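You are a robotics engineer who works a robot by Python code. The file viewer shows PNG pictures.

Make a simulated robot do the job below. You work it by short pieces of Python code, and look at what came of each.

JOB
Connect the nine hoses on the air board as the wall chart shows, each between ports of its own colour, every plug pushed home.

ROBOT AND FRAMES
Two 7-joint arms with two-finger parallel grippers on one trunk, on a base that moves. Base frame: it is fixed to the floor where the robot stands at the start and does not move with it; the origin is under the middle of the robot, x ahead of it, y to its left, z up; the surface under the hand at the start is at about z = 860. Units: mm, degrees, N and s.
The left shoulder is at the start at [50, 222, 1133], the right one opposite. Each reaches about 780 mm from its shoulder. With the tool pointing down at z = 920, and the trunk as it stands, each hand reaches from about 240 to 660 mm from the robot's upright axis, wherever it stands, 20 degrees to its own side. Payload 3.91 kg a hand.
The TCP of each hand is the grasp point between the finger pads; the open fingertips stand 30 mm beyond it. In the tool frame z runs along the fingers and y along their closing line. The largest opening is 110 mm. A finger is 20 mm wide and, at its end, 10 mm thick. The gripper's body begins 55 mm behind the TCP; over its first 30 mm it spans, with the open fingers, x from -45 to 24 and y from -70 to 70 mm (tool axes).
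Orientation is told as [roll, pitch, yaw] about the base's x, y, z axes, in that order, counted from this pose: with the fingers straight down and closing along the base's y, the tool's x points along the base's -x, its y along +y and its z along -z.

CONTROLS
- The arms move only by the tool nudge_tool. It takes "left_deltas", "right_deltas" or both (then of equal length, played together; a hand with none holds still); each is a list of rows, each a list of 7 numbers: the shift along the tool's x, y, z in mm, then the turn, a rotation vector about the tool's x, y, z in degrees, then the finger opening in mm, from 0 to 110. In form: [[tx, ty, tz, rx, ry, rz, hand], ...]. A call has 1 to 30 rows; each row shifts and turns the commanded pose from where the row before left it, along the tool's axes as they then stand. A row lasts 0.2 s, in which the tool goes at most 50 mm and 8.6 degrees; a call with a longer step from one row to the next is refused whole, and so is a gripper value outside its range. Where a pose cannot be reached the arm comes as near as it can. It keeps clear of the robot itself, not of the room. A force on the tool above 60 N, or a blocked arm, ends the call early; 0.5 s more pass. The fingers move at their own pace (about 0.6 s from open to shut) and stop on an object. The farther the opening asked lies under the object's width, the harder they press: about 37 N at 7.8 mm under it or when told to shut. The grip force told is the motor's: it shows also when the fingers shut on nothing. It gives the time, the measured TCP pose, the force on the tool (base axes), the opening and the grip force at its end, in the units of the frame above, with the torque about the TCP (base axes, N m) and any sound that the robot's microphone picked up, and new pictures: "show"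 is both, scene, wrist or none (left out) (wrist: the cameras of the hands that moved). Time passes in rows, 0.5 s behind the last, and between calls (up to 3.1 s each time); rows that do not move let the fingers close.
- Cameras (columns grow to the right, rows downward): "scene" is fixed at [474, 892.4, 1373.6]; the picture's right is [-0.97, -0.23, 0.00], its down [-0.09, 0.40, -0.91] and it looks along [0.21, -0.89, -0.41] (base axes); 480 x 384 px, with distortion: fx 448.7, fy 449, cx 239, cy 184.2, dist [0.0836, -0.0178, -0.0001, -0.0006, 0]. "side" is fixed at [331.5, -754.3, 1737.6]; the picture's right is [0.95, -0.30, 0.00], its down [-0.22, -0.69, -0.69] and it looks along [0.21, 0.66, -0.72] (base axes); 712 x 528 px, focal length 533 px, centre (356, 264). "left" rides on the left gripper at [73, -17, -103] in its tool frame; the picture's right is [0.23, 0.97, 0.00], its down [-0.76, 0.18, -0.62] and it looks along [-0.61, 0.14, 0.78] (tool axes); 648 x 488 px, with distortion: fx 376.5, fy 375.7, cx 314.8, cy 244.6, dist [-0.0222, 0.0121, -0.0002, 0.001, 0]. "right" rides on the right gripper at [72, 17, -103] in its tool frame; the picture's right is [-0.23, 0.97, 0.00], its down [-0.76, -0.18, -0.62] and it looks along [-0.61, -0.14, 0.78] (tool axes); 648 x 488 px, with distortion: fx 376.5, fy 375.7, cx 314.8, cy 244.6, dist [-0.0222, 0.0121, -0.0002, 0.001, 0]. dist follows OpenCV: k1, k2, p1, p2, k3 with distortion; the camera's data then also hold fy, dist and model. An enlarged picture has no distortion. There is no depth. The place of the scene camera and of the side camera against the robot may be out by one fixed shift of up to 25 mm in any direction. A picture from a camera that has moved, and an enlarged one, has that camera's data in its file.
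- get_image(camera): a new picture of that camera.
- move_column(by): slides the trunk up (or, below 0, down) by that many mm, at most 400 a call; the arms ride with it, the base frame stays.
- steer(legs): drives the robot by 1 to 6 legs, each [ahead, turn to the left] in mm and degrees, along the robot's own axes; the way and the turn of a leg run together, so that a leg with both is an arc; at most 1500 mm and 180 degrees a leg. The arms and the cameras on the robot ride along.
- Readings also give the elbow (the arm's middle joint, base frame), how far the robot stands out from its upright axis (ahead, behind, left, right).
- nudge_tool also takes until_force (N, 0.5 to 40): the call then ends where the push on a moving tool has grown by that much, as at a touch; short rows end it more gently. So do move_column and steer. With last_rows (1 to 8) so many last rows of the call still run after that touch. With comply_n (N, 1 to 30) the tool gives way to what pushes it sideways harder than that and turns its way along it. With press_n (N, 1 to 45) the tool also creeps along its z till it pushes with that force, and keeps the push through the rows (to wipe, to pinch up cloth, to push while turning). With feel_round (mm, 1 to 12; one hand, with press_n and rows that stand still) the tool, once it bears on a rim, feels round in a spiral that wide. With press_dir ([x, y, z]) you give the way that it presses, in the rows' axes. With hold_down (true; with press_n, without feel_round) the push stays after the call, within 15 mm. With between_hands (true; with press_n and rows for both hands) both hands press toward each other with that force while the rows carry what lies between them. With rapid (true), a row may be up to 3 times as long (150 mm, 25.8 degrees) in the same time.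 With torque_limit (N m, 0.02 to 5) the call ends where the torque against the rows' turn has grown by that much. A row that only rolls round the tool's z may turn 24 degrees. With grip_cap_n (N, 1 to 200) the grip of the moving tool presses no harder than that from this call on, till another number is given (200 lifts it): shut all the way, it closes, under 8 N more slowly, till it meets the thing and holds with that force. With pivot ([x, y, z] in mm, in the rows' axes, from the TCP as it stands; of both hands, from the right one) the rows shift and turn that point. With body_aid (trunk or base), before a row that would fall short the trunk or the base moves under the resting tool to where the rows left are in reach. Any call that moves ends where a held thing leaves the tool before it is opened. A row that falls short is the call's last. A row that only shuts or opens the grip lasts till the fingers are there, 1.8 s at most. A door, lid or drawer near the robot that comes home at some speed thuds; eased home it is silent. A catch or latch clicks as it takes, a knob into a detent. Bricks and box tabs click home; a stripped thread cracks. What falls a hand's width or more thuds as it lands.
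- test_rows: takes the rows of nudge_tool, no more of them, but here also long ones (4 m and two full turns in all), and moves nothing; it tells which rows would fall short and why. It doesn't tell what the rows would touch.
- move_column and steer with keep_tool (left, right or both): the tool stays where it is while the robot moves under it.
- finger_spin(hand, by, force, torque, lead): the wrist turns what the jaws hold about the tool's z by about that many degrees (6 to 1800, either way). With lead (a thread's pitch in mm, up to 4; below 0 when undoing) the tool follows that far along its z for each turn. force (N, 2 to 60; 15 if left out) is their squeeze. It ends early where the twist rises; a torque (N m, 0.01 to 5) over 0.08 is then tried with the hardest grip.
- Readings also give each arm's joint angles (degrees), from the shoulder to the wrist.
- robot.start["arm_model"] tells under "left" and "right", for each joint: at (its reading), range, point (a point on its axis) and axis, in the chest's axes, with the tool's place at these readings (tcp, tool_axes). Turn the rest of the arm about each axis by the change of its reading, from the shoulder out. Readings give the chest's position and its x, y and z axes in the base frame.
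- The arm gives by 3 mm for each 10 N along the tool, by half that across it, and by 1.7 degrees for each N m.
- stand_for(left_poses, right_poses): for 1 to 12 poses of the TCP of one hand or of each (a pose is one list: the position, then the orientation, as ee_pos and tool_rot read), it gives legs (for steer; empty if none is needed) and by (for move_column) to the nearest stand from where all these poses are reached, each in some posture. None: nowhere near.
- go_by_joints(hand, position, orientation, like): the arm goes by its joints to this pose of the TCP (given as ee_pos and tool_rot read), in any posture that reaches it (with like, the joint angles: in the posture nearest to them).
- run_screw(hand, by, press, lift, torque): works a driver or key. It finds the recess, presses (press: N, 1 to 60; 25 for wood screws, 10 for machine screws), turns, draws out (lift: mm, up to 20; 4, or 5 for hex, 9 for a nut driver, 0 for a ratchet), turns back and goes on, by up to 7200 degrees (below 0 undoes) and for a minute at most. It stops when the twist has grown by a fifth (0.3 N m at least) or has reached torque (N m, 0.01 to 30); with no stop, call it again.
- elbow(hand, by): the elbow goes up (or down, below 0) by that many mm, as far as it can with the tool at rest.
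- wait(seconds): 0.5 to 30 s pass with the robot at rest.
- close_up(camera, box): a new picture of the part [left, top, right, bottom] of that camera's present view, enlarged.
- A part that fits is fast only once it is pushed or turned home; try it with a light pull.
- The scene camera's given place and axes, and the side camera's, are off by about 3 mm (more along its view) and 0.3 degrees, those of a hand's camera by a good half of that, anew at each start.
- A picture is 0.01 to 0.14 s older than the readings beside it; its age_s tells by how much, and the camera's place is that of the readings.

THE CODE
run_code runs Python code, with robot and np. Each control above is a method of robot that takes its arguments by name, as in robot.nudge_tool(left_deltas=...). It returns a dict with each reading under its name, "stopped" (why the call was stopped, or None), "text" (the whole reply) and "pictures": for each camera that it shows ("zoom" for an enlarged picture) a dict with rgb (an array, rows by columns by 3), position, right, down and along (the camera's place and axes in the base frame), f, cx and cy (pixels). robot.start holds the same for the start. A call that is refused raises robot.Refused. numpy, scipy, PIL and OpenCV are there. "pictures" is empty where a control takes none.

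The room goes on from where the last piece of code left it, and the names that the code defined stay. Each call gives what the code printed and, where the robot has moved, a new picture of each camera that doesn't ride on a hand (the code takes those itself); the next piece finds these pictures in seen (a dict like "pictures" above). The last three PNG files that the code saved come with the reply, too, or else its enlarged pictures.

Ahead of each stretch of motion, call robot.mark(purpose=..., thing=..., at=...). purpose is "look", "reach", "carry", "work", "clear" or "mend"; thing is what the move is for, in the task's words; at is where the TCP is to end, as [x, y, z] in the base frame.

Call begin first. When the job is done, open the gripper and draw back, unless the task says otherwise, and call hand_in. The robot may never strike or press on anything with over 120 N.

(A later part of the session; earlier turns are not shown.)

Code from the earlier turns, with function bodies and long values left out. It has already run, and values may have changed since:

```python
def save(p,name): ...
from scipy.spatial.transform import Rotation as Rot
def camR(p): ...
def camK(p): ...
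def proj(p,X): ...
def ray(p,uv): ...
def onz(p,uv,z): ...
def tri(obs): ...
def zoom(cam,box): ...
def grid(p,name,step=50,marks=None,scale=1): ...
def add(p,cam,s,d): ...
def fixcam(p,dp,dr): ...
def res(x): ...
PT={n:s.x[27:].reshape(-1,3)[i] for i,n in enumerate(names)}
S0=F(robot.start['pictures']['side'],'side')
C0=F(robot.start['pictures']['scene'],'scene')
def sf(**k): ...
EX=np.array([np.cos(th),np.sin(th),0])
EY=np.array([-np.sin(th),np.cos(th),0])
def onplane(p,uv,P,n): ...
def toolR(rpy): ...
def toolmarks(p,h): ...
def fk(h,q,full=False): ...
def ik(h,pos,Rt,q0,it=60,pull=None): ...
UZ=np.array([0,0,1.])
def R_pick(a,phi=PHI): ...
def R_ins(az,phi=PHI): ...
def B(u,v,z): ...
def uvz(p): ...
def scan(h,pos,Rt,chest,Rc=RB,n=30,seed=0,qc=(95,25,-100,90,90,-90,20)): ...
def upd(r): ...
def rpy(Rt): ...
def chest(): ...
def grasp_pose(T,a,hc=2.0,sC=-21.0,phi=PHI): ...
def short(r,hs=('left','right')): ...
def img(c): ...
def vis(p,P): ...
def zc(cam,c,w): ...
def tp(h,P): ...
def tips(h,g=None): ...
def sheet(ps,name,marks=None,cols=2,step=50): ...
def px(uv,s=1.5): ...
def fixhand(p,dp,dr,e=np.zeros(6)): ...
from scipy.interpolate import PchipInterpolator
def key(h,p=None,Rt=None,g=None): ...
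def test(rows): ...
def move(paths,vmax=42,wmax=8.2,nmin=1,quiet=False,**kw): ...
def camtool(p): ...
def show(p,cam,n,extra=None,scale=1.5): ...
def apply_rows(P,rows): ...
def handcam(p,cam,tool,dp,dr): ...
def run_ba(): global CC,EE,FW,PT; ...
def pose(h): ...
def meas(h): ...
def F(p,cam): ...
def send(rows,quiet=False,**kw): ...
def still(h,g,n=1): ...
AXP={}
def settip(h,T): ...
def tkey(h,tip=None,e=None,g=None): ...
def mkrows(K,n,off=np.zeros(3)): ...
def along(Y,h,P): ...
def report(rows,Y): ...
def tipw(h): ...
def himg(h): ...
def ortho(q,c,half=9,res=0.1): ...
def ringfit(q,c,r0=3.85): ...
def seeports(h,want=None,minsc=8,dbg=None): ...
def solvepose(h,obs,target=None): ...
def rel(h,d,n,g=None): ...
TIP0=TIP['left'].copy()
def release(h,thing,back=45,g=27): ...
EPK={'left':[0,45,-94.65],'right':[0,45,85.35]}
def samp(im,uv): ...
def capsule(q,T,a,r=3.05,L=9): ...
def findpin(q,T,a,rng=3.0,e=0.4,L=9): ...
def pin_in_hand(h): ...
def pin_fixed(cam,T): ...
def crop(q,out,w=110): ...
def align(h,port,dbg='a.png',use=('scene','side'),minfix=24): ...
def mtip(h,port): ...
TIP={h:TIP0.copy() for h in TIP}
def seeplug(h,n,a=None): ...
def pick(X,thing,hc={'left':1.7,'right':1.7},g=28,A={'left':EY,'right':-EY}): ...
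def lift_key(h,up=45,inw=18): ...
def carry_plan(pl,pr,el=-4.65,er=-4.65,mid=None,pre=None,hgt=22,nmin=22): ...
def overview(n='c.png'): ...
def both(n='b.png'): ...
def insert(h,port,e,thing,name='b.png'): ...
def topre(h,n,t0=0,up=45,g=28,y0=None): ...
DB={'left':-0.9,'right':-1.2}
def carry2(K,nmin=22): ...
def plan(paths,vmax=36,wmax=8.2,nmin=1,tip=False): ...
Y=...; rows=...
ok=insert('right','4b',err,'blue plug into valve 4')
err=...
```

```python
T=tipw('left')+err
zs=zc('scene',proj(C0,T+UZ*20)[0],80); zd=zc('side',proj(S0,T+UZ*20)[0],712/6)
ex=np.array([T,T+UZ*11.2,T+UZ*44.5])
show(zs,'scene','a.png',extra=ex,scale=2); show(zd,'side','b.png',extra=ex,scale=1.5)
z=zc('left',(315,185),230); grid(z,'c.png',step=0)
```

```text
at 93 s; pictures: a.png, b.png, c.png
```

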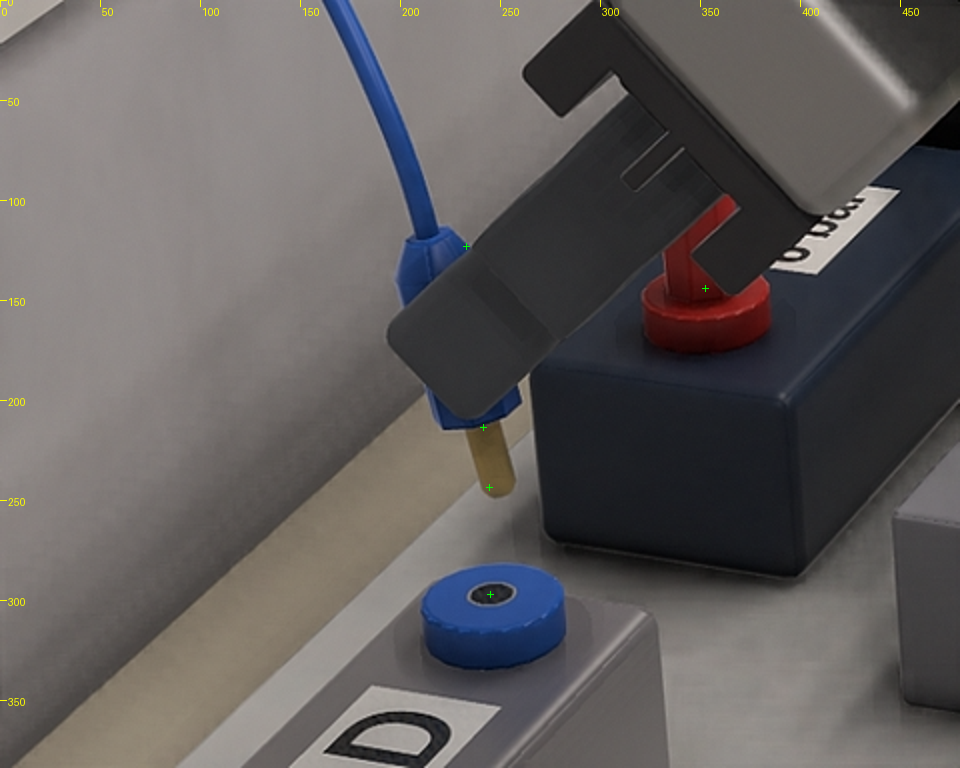

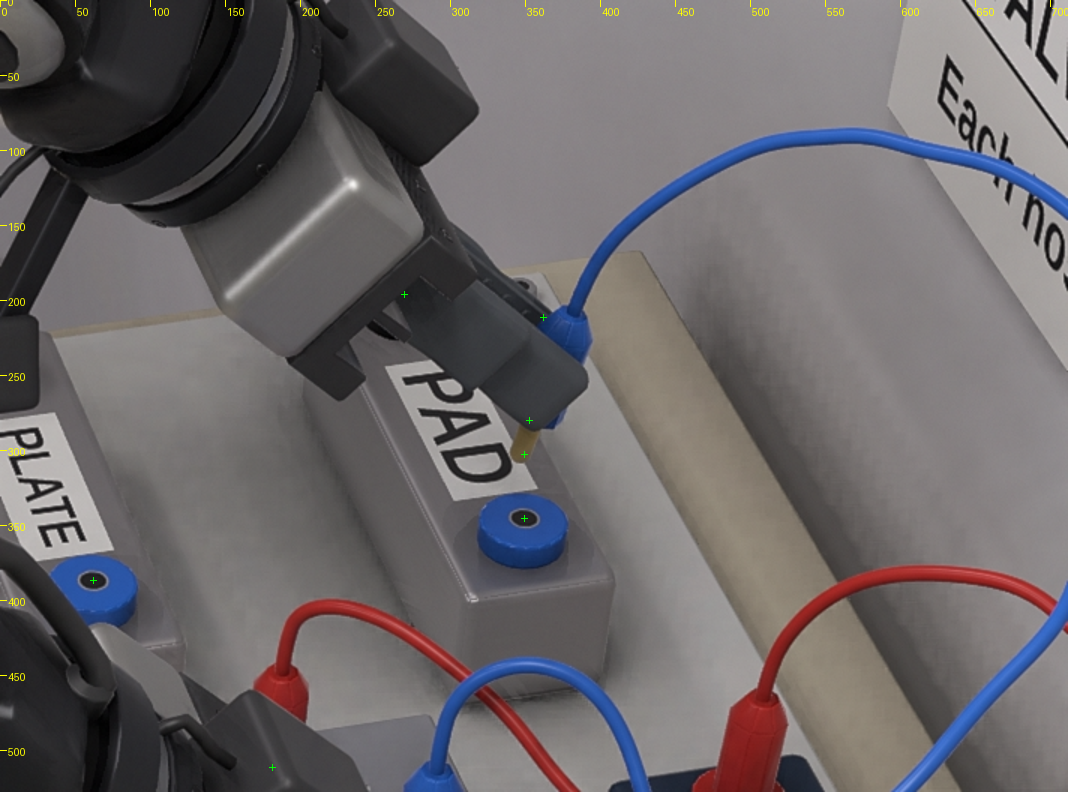

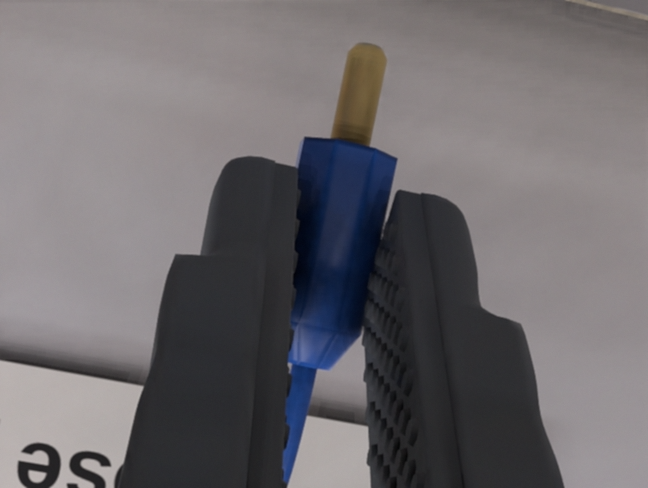

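```python
qs,qd=F(zs,'scene'),F(zd,'side')
tp_,e1=tri([(qs,px((498,480),2)),(qd,px((520,453)))]); rt_,e2=tri([(qs,px((428,237),2)),(qd,px((572,313)))])
ax=tp_-rt_; print(uvz(tp_-PT['PAb']),uvz(ax),np.linalg.norm(ax),e1,e2)
tilt=np.degrees(np.arctan2(-uvz(ax)[0],-ax[2])); print('tilt',tilt)
p,Rt=pose('left'); ph=np.radians(45+tilt)
fw=EX.copy(); TIP['left']=TIP['left']+Rt.T@(fw*(-3.3)+UZ*0.8); AXP['left']=np.array([np.sin(ph),0,np.cos(ph)])
print('model tip now',uvz(tipw('left')-PT['PAb']))
rows,Y=plan({'left':[(1,tkey('left',PT['PAb']+UZ*15,[0,-45-tilt,-4.65]))]},tip=True,nmin=4)
print(test(rows)['text'])
robot.mark(purpose='carry',thing='blue plug upright over PAD',at=list(Y['left'][-1][:3]))
r=send(rows)
DB['left']=0.; err=align('left','PAb')
T=tipw('left')+err; zs=zc('scene',proj(C0,T+UZ*20)[0],80); show(zs,'scene','b.png',extra=np.array([T,T+UZ*11.2,T+UZ*44.5]),scale=2)
```

```text
[-3.69  0.38 22.42] [ -8.87   0.03 -43.58] 44.47234913500648 [0.076312834263156, 0.07631283426320414] [0.10958951217612219, 0.1095895121762228]
tilt 11.508213999751542
model tip now [-3.3   0.71 20.33]
every row is in reach
t=93.8
 l uvz [792.6 215.9 978.5] rpy [ -0.2 -56.6  -4.6] F [ 0.4 -0.3 -0.9] gap 12.6/37N q [ 101   26 -122   65   54  -31   72] elb [ 421  315 1171]
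 chest [75.9, -2.0, 1134.0] left joints allow a turn about the tool's z of: [260.0, -190.0] | stops so far: 1
   left meas-cmd [-1.2 -1.4 -0.1] [-0.1 -0.1 -0.1]
tip in tool [19.72  0.3  47.02] score 58; [('PAb', (1.0, 0.5), 40), ('PAk', (1.4, 1.2), 59)]
  scene [-1.1 -0.9  0.4] score 46 used;  side [-2.   1.   0.2] score 27 used;
  tip error [-1.99 -0.46 -0.05] depth -1.15 rot [-0.08 -0.01 -0.08] max res 2.3
at 94 s; pictures: scene, side, a.png, b.png
```

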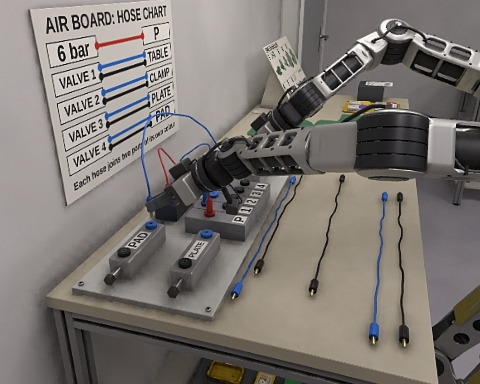

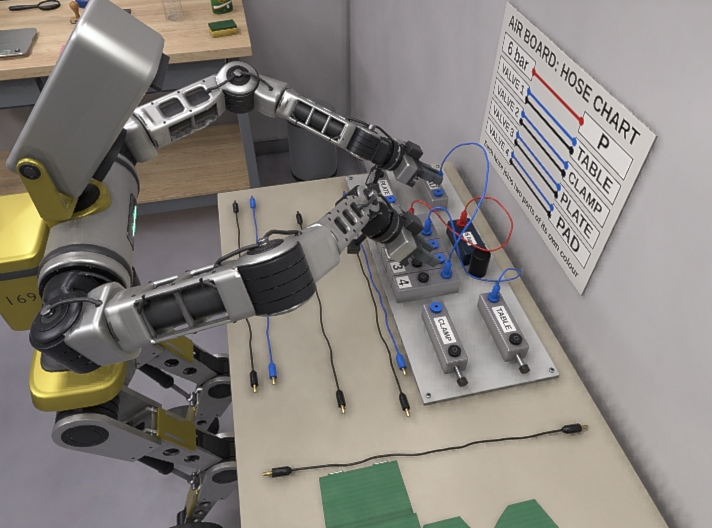

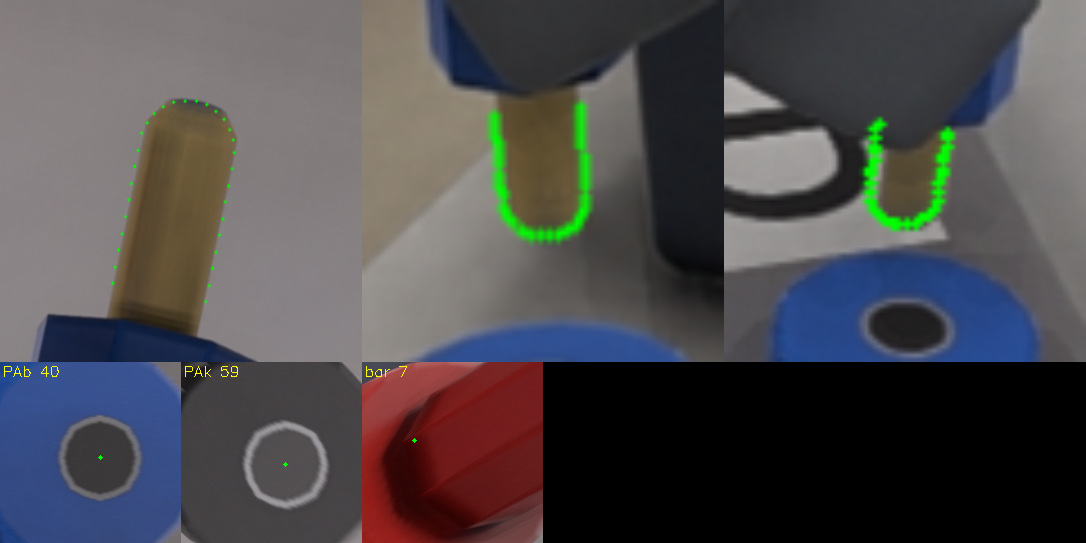

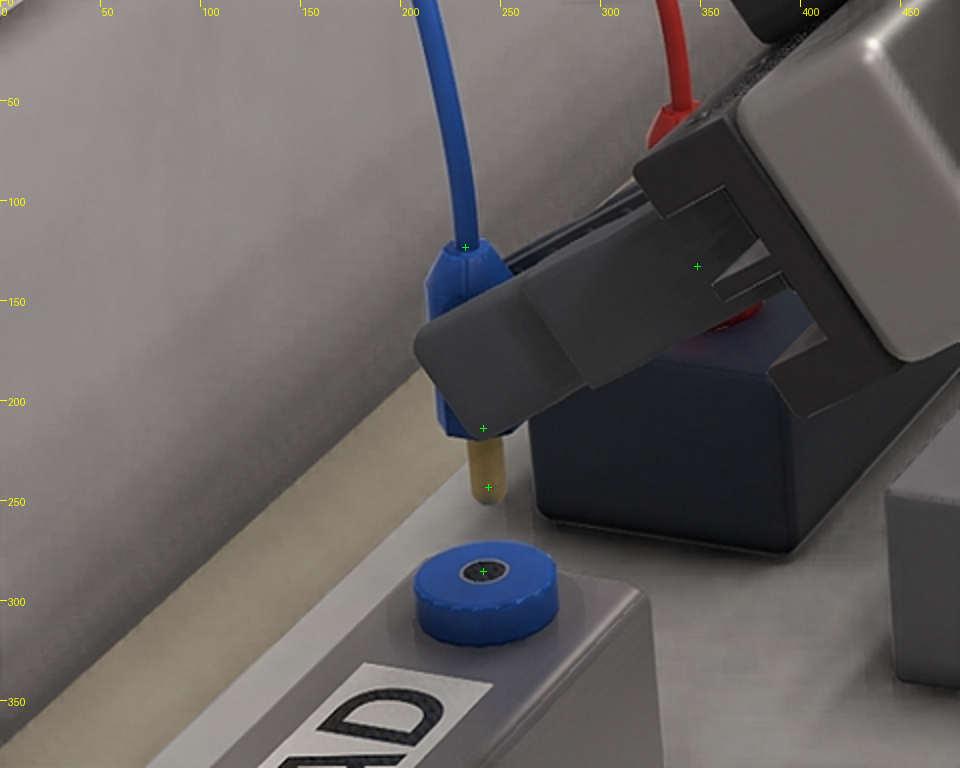

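```python
ok=insert('left','PAb',err,'blue plug into PAD'); print(ok)
if ok:
    r=release('left','blue plug in PAD',back=50)
    AXP['left']=AXP['right'].copy(); DB['left']=-0.9
    a2=PT['H2l']-PT['H2r']; print(uvz(a2))
    rows,Y=plan({'left':topre('left','H2l'),'right':topre('right','H2r')},tip=True); t=test(rows)['text']; print(t,len(rows['right']))
    if t.startswith('every'):
        robot.mark(purpose='reach',thing='blue hose, both plugs',at=list(Y['left'][-1][:3]))
        r=send(rows)
        Xl,i1=seeplug('left','H2l'); Xr,i2=seeplug('right','H2r'); save(np.hstack([i1,i2]),'a.png')
overview()
```

```text
entry [ 0.6 -0.8  0.2] [2.5 1.3 0.1] None
push [-4.4  2.1 13. ] [  3.1  -0.2 -11.9] snap None ['heard: snap']
pull [ 1.5 -1.2 -5.1] [  3.7   0.4 -14. ] []
True
t=100.6
 l uvz [753.6 219.6 982.2] rpy [  0.1 -56.7  -4.9] F [ 0.  -0.2  0. ] gap 26.3/0N q [ 102   34 -118   80   44  -39   78] elb [ 405  350 1175]
 chest [74.9, -2.7, 1133.2] left joints allow a turn about the tool's z of: [270.0, -190.0] | stops so far: 1
   left meas-cmd [-0.6  1.5  0.8] [ 0.  -0.2 -0.2]
[  8.05 555.01  -0.08]
every row is in reach 21
t=105.3
 l uvz [380.7 318.3 934.4] rpy [  0.1  44.8 -94.4] F [-0.6  0.1  0.2] gap 27.5/0N q [ 118   43 -136  133   82 -102   -6] elb [ 363  394 1225]
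 r uvz [ 371.4 -143.5  933.8] rpy [-0.4 45.  85.2] F [ 0.2  0.6 -0.1] gap 27.5/0N q [ 111   10 -122  120  105 -100   12] elb [ 387 -278 1226]
 chest [74.7, -2.7, 1133.5] left joints allow a turn about the tool's z of: [160.0, -180.0] | right joints allow a turn about the tool's z of: [180.0, -180.0] | stops so far: 1
   left meas-cmd [1.2 0.1 0.5] [-0.2 -0.1  0.2]
   right meas-cmd [-0.2  0.6 -0.2] [-0.  -0.3  0.1]
H2l offset [-2.  -0.1  0.1] score 40
H2r offset [ 0.2 -0.6  0. ] score 35
at 105 s; pictures: scene, side, b.png, a.png, c.png
```

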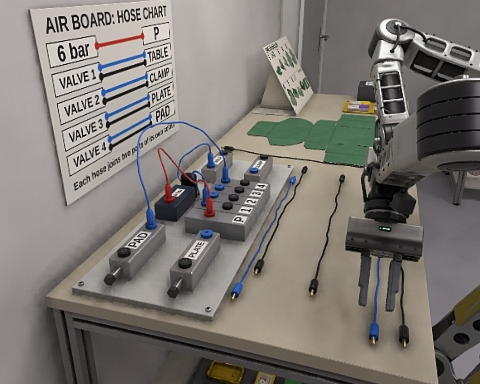

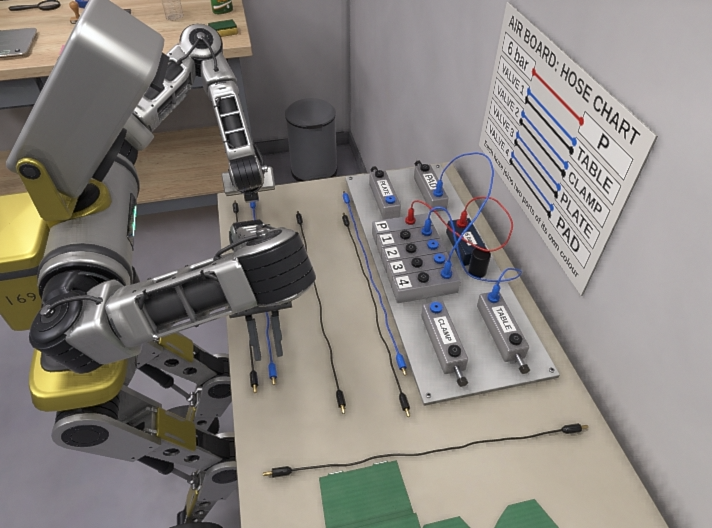

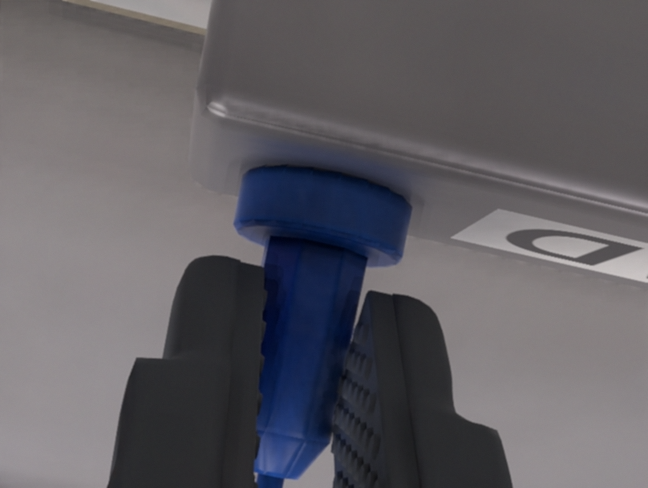

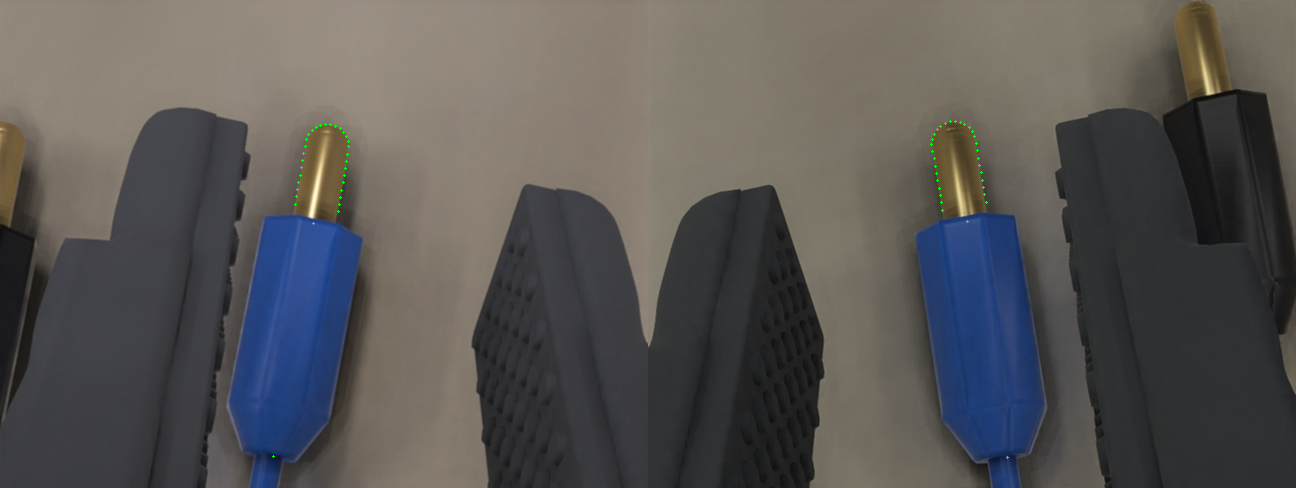

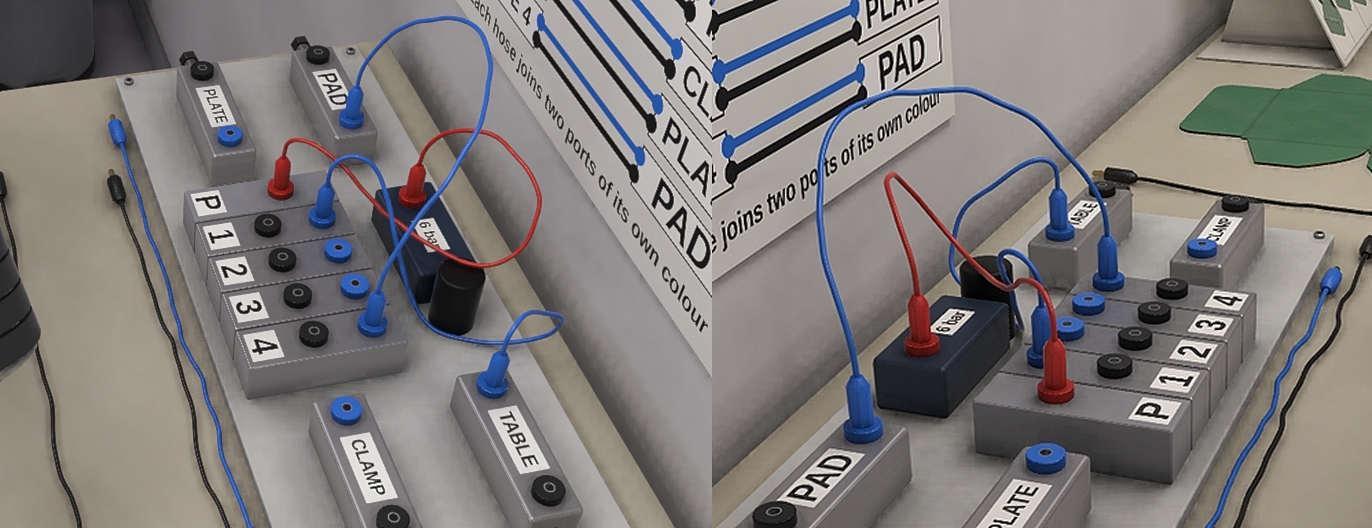

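```python
SEEN={}
def pick(X,thing,hc={'left':1.5,'right':1.5},g=28,A={'left':EY,'right':-EY}):
    G={h:grasp_pose(X[h],A[h],hc=hc[h]) for h in X}
    robot.mark(purpose='reach',thing=thing,at=list(next(iter(G.values()))[0]))
    rows,Y=plan({h:[(0.55,key(h,G[h][0]+UZ*18,G[h][1],g)),(1,key(h,G[h][0],G[h][1],g))] for h in X},nmin=5)
    r=send(rows,quiet=True); print('down',[uvz(np.array(r[h+'_wrist_force'])).round(1) for h in X],r['stopped'])
    if r['stopped'] or any(np.linalg.norm(r[h+'_wrist_force'])>5 for h in X): return False
    return shut(X)
def shut(X):
    r=send({h:still(h,0,2) for h in X},quiet=True); print('shut',[(r[h+'_finger_gap'],r[h+'_finger_force'],uvz(np.array(r[h+'_wrist_force'])).round(1)) for h in X])
    ims=[]
    for h in X:
        settip(h,X[h]); t,sc,q,out=pin_in_hand(h); print(h,'tip',TIP[h],'seen',t,round(sc)); SEEN[h]=t
        ims.append(zc(h,(315,185),230)['rgb'])
    save(np.hstack(ims),'c.png')
    return all(11<r[h+'_finger_gap']<14.5 for h in X)
def carry2(K,nmin=22):
    KK={}
    for h in K:
        sg=1 if h=='left' else -1; e=rpy(pose(h)[1])
        KK[h]=[(0.06,tkey(h,tipw(h)+UZ*18-EY*sg*4,e)),(0.18,tkey(h,tipw(h)+UZ*55-EY*sg*26,[0,32,e[2]+sg*10]))]+[(t,tkey(h,p if isinstance(p,np.ndarray) else B(*p),[0,pi,ya])) for t,p,pi,ya in K[h]]
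    return plan(KK,tip=True,nmin=nmin)
def slip():
    for h in SEEN:
        t,sc,q,out=pin_in_hand(h); print(h,'slip',(t-SEEN[h]).round(2),round(sc),end=' | ')
    print()
def run_carry(rows,Y,thing,h):
    report(rows,Y)
    if test(rows)['text'].startswith('every') and len(rows[h])<=30:
        robot.mark(purpose='carry',thing=thing,at=list(Y[h][-1][:3])); r=send(rows); slip(); return not r['stopped']
    return False
ok=pick({'left':Xl,'right':Xr},'blue hose, both plugs'); print(ok)
if ok:
    rows,Y=carry2({'left':[(0.46,(500,360,1000),-5,-46),(0.74,(745,372,1005),-34,-7),(0.88,(728,285,978),-38,-8),(1,PT['PLb']+UZ*22,-45,-10)],
                   'right':[(0.46,(490,-58,1000),-5,42),(0.74,(728,-12,1005),-32,3),(0.88,(748,4,974),-38,-3),(1,PT['3b']+UZ*22,-45,-4.65)]})
    if run_carry(rows,Y,'blue hose to valve 3 and PLATE','right'):
        err=align('right','3b'); both(); overview()
```

```text
down [array([-0.9,  0.7, -0.3]), array([ 0.4, -0.1, -0.5])] None
shut [(12.6, 37.1, array([0.1, 0.1, 0.7])), (12.7, 37.4, array([-0.4, -0.3,  0.2]))]
left tip [17.04  0.   48.49] seen [17.21  0.2  48.66] 43
right tip [17.04  0.   48.49] seen [17.02  0.7  48.47] 37
True
rows 25 every row is in reach
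root dist [467. 462. 446. 427. 416. 407. 398. 391. 385. 381. 378. 379. 382. 384. 387. 389. 391. 391. 387. 363. 324. 288. 258. 237. 225. 220.]
wrist dist [194. 190. 187. 206. 236. 267. 298. 327. 356. 382. 406. 428. 443. 452. 455. 453. 446. 434. 416. 380. 338. 300. 270. 249. 239. 234.]
left tip z [ 867.  879.  897.  912.  926.  941.  956.  969.  981.  990.  997. 1000. 1001. 1002. 1003. 1004. 1004. 1005. 1005. 1001.  992.  981.  967.  955.  947.  942.]
right tip z [ 867.  879.  897.  912.  926.  941.  956.  969.  981.  990.  997. 1000. 1001. 1002. 1003. 1004. 1004. 1005. 1005. 1001.  989.  977.  964.  953.  946.  942.]
t=112.8
 l uvz [679.5 219.8 988.5] rpy [ -0.1 -45.1 -10.3] F [-1.1  0.8  0.1] gap 12.7/37N q [ 112   42 -123   96   63  -42   65] elb [ 371  387 1209]
 r uvz [731.3   4.6 987.9] rpy [ -0.1 -45.   -4.5] F [ 0.4 -0.6  0.2] gap 12.6/37N q [ 107    1 -123   64   74  -50   77] elb [ 401 -239 1209]
 chest [76.2, -2.6, 1132.6] left joints allow a turn about the tool's z of: [250.0, -120.0] | right joints allow a turn about the tool's z of: [100.0, -250.0] | stops so far: 1
   left meas-cmd [-0.7 -0.2 -0.2] [-0.1 -0.1 -0.4]
   right meas-cmd [ 1.1  0.6 -0.8] [-0.1  0.   0.1]
left slip [-0.31  0.1  -0.31] 36 | right slip [ 0.01 -0.4   0.01] 47 | 
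tip in tool [17.03  0.3  48.48] score 47; [('2b', (0.6, -0.3), 76), ('3b', (0.5, -0.3), 58), ('4k', (0.3, -0.2), 74)]
  scene [ 0.3 -0.2  0.7] score 43 used;  side [-1.3 -0.7 -1.3] score 11 not used;
  tip error [-1.38  0.29 -0.06] depth -1.03 rot [-0.02  0.03  0.04] max res 1.1
at 113 s; pictures: scene, side, a.png, b.png, c.png
```

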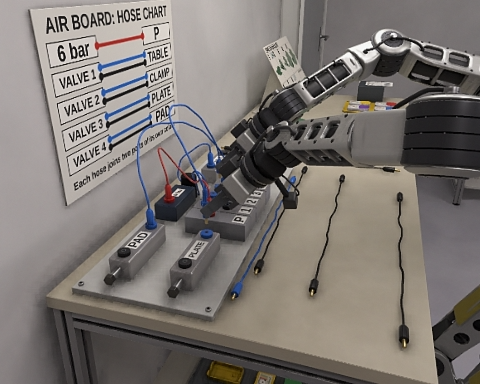

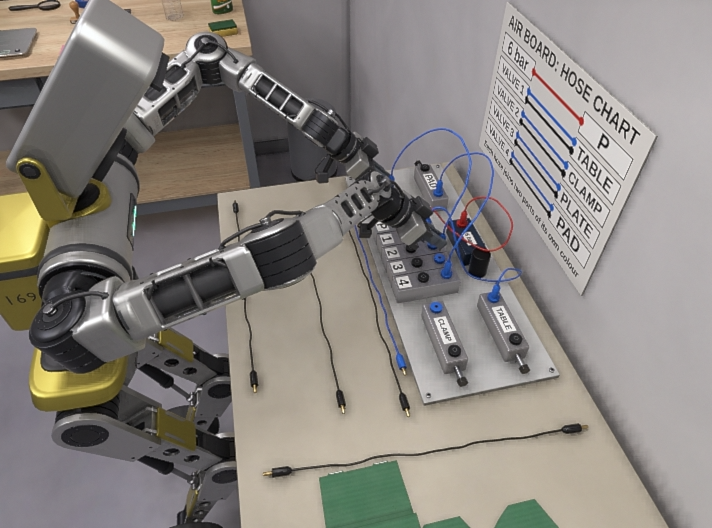

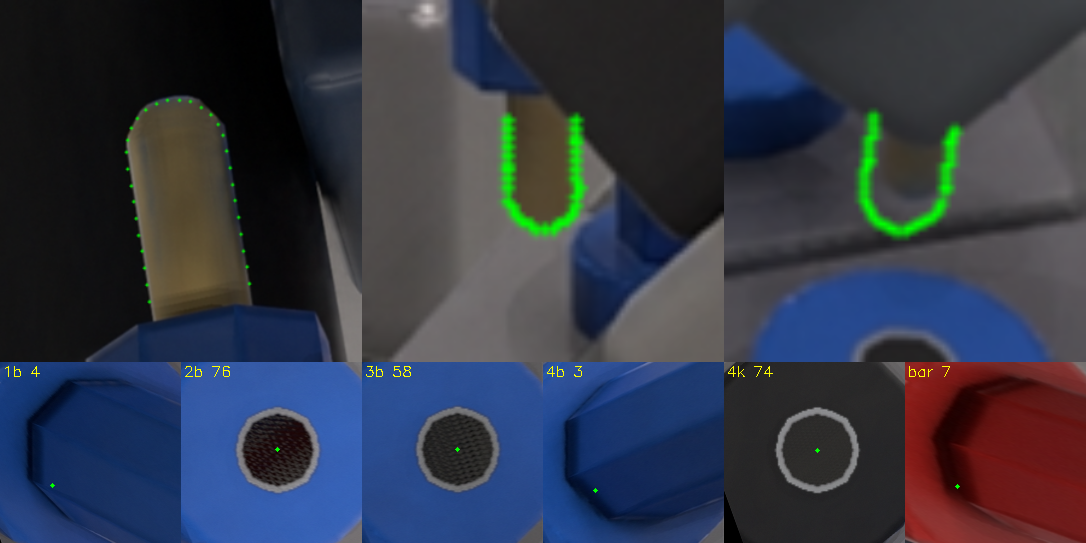

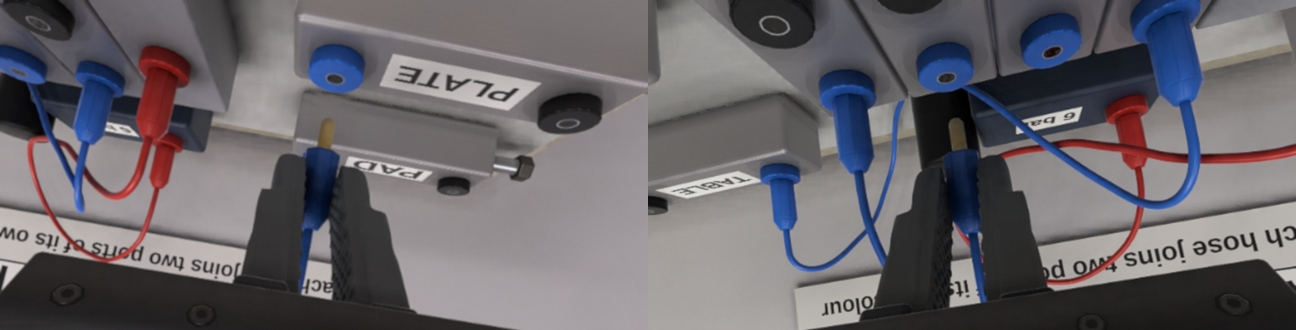

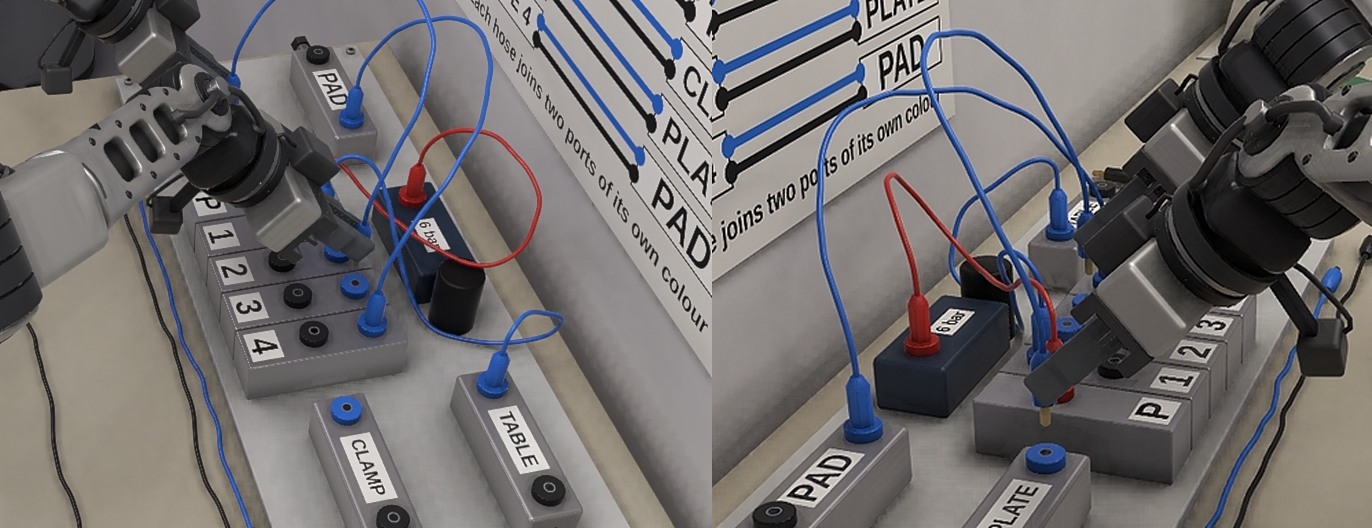

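```python
ok=insert('right','3b',err,'blue plug into valve 3'); print(ok)
if ok:
    r=release('right','blue plug in valve 3',back=50)
    err=align('left','PLb')
```

```text
entry [ 0.   0.  -0.2] [1.5 0.6 0.1] None
push [-2.3 -0.9 14.5] [  2.2   0.  -12.9] snap None ['heard: snap']
pull [ 1.3  1.2 -5.7] [  2.4  -0.3 -12.1] []
True
t=118.8
 r uvz [697.6   4.7 993.3] rpy [  0.3 -45.   -4.7] F [-0.2 -0.1  0.6] gap 27.6/0N q [ 109    6 -120   76   68  -55   85] elb [ 393 -260 1219]
 chest [76.3, -1.6, 1133.5] right joints allow a turn about the tool's z of: [150.0, -260.0] | stops so far: 1
   right meas-cmd [1.4 1.3 0.2] [ 0.2 -0.   0.2]
tip in tool [17.05  0.2  48.5 ] score 38; [('1k', (2.2, -0.0), 53), ('PLb', (1.4, -0.2), 60), ('PLk', (0.8, -0.1), 67)]
  scene [ 1.3  0.6 -0.2] score 48 used;  side [1.2 0.  0.5] score 35 used;
  tip error [-1.23  0.16 -0.02] depth 0.12 rot [-0.01  0.04 -0.36] max res 2.4
at 119 s; pictures: scene, side, b.png, a.png
```

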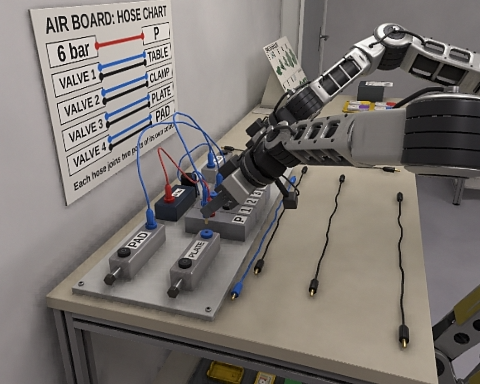

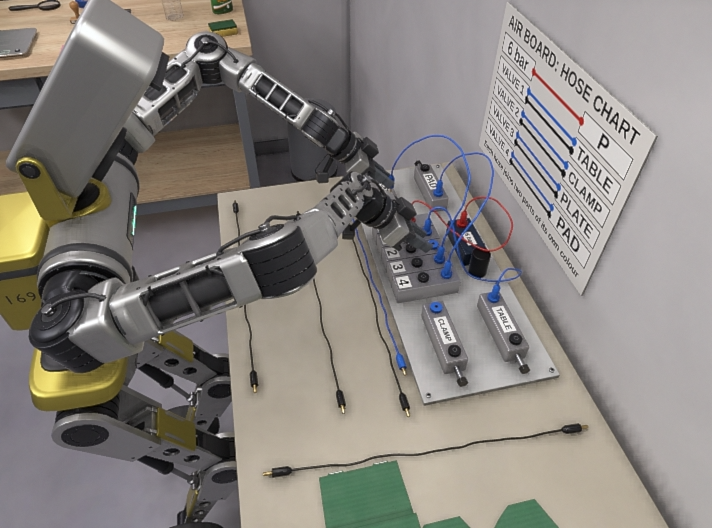

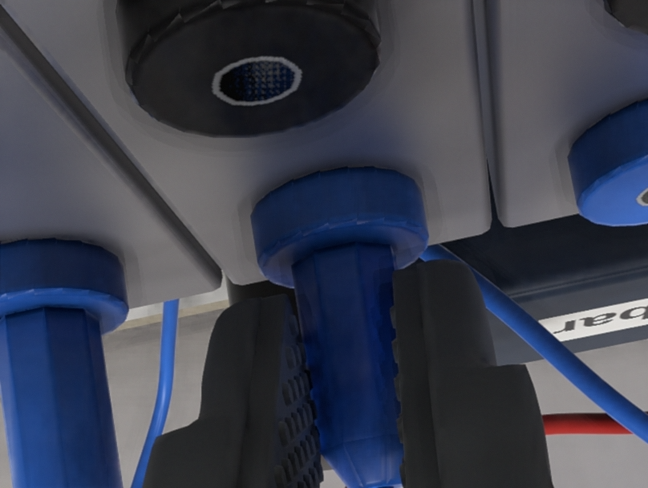

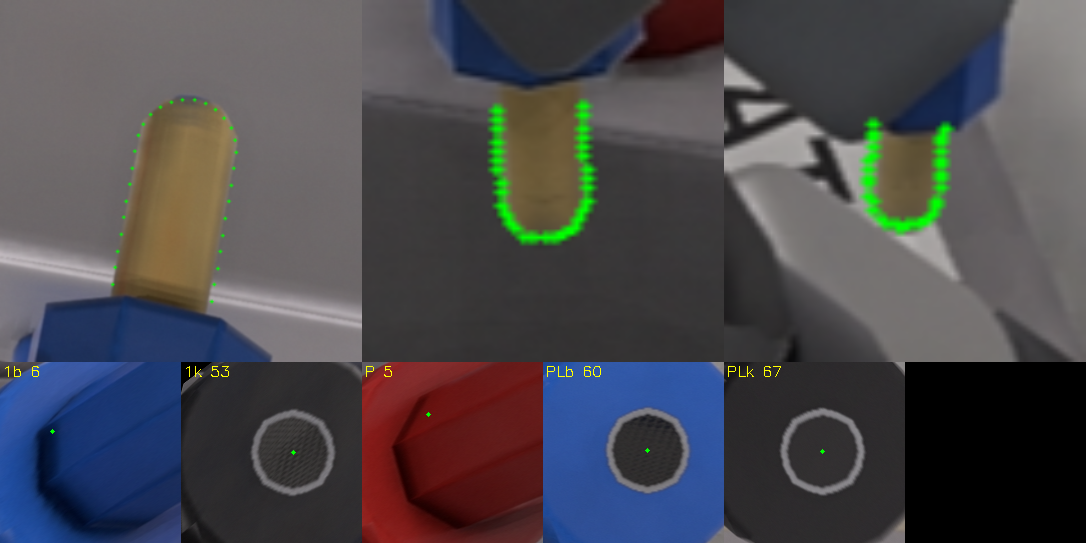

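```python
ok=insert('left','PLb',err,'blue plug into PLATE'); print(ok)
def topre(h,n,up=45,g=28,T=None,e1=None):
    TIP[h]=TIP0.copy(); T=PT[n] if T is None else T; e1=EPK[h] if e1 is None else e1
    a=uvz(tipw(h)); b=uvz(T); e=rpy(pose(h)[1]); y1=e1[2]; u1=min(a[0]-45,650)
    return [(0.28,tkey(h,B(u1,a[1]+0.14*(b[1]-a[1]),975),[0,-26,e[2]+0.22*(y1-e[2])],g)),
            (0.64,tkey(h,B(b[0]+0.25*(u1-b[0]),a[1]+0.75*(b[1]-a[1]),968),[0,10,e[2]+0.63*(y1-e[2])],g)),
            (1,tkey(h,T+UZ*up,e1,g))]
if ok:
    r=release('left','blue plug in PLATE',back=50)
    rows,Y=plan({'left':topre('left','H8l',g=20,up=40),'right':topre('right','H8r',g=20,up=40)},tip=True); t=test(rows)['text']; print(t,len(rows['right']))
    for h in Y:
        print(h,'cam',np.array([uvz(p) for p in along(Y,h,np.array([80,0,-115.]))])[::3].round().tolist())
    if t.startswith('every'):
        robot.mark(purpose='reach',thing='last blue hose, both plugs',at=list(Y['left'][-1][:3]))
        r=send(rows)
        Xl,i1=seeplug('left','H8l'); Xr,i2=seeplug('right','H8r'); save(np.hstack([i1,i2]),'a.png')
both();overview()
```

```text
entry [-1.3  0.7  1.2] [ 2.2 -0.4  1.7] None
push [-5.5  2.2 15.6] [  0.8  -0.5 -13.2] snap None ['heard: snap']
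pull [-0.4 -1.2 -6.1] [  1.4   0.5 -12. ] []
True
t=125.2
 l uvz [646.2 223.4 995.1] rpy [  0.  -45.1  -9.8] F [0.8 0.9 0.3] gap 27.6/0N q [ 114   47 -122  105   58  -47   69] elb [ 360  410 1211]
 chest [74.5, -3.1, 1134.0] left joints allow a turn about the tool's z of: [250.0, -110.0] | stops so far: 1
   left meas-cmd [0.  0.5 2. ] [-0.  -0.1  0.2]
every row is in reach 19
left cam [[509.0, 236.0, 1018.0], [495.0, 265.0, 1068.0], [526.0, 307.0, 1110.0], [569.0, 334.0, 1132.0], [604.0, 327.0, 1140.0], [619.0, 295.0, 1114.0], [614.0, 264.0, 1072.0]]
right cam [[558.0, 3.0, 1018.0], [530.0, -38.0, 1068.0], [541.0, -104.0, 1110.0], [577.0, -171.0, 1132.0], [610.0, -195.0, 1140.0], [622.0, -180.0, 1113.0], [614.0, -156.0, 1072.0]]
t=129.5
 l uvz [612.9 284.3 929.7] rpy [  0.   45.2 -94.6] F [ 0.2 -1.3  0.5] gap 20.6/0N q [ 103   18 -130   71   84  -95  -42] elb [ 428  274 1188]
 r uvz [ 611.6 -177.7  928.8] rpy [-0.2 44.8 85.3] F [ 0.5  0.1 -0.4] gap 20.5/0N q [ 101    6 -127   64   90 -100  -38] elb [ 400 -259 1179]
 chest [75.0, -1.0, 1133.9] left joints allow a turn about the tool's z of: [130.0, -210.0] | right joints allow a turn about the tool's z of: [210.0, -130.0] | stops so far: 1
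   left meas-cmd [ 0.4 -0.7  0.7] [ 0.2 -0.   0. ]
   right meas-cmd [-1.2 -0.1 -0.1] [ 0.2 -0.2  0.1]
H8l offset [-0.5 -1.5  0. ] score 35
H8r offset [ 1.5 -0.4  0.1] score 43
at 130 s; pictures: scene, side, a.png, b.png, c.png
```

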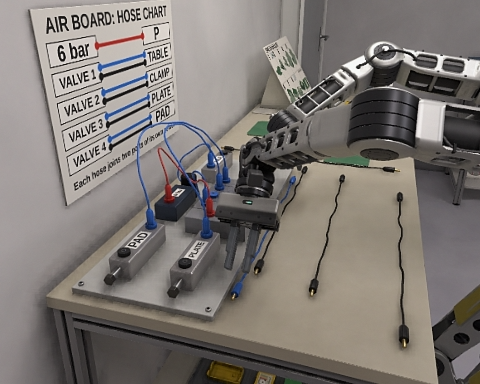

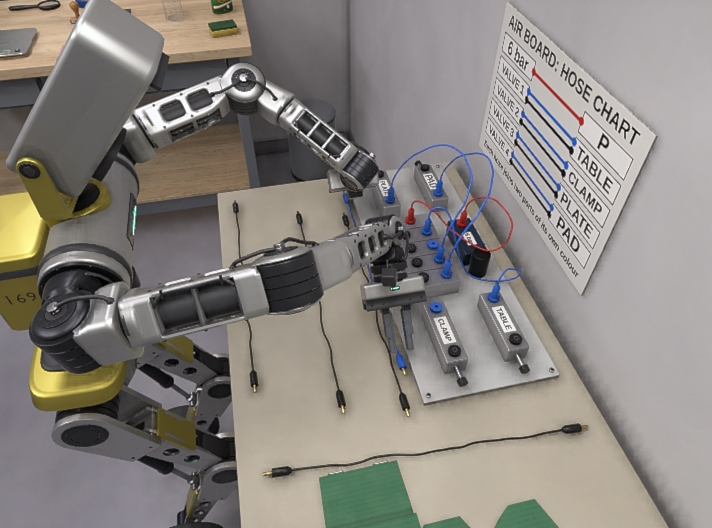

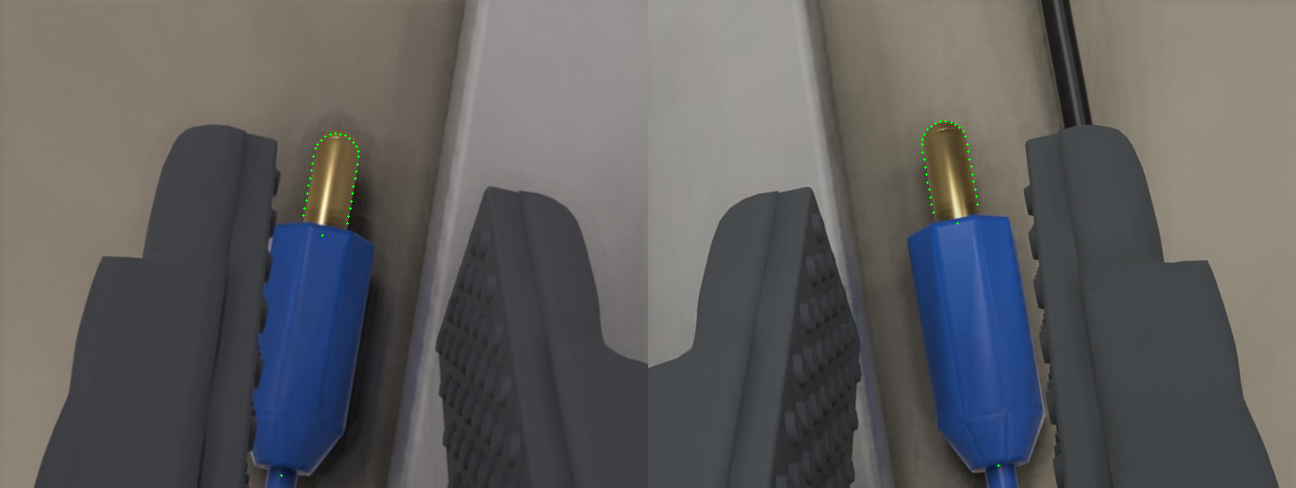

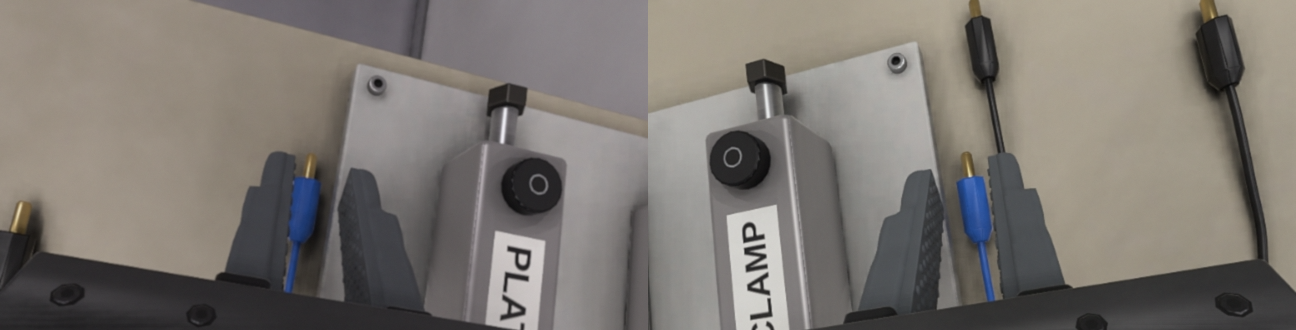

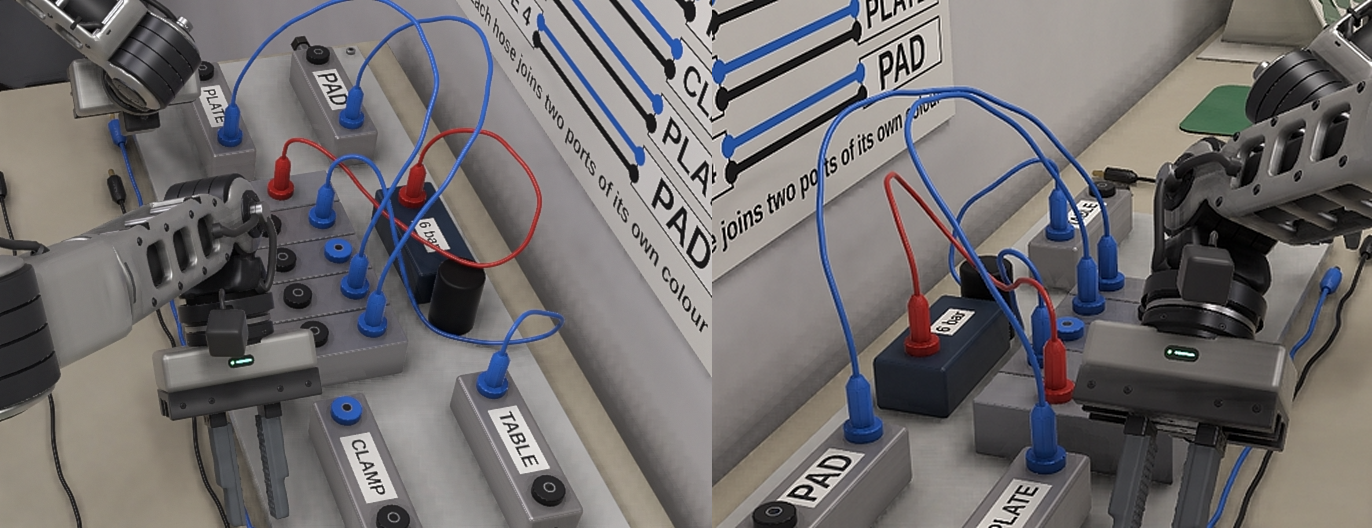

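```python
z1=zc('left',(355,110),170); z2=zc('right',(280,90),170)
M=[B(u,v,z) for u in(628,) for v in(387,360,340,-291,-260,-240) for z in(859.5,870)]
show(z1,'left','a.png',extra=M); show(z2,'right','b.png',extra=M)
z3=zc('scene',(212,312),80); show(z3,'scene','c.png',extra=M,scale=2)
```

```text
at 130 s; pictures: a.png, b.png, c.png
```

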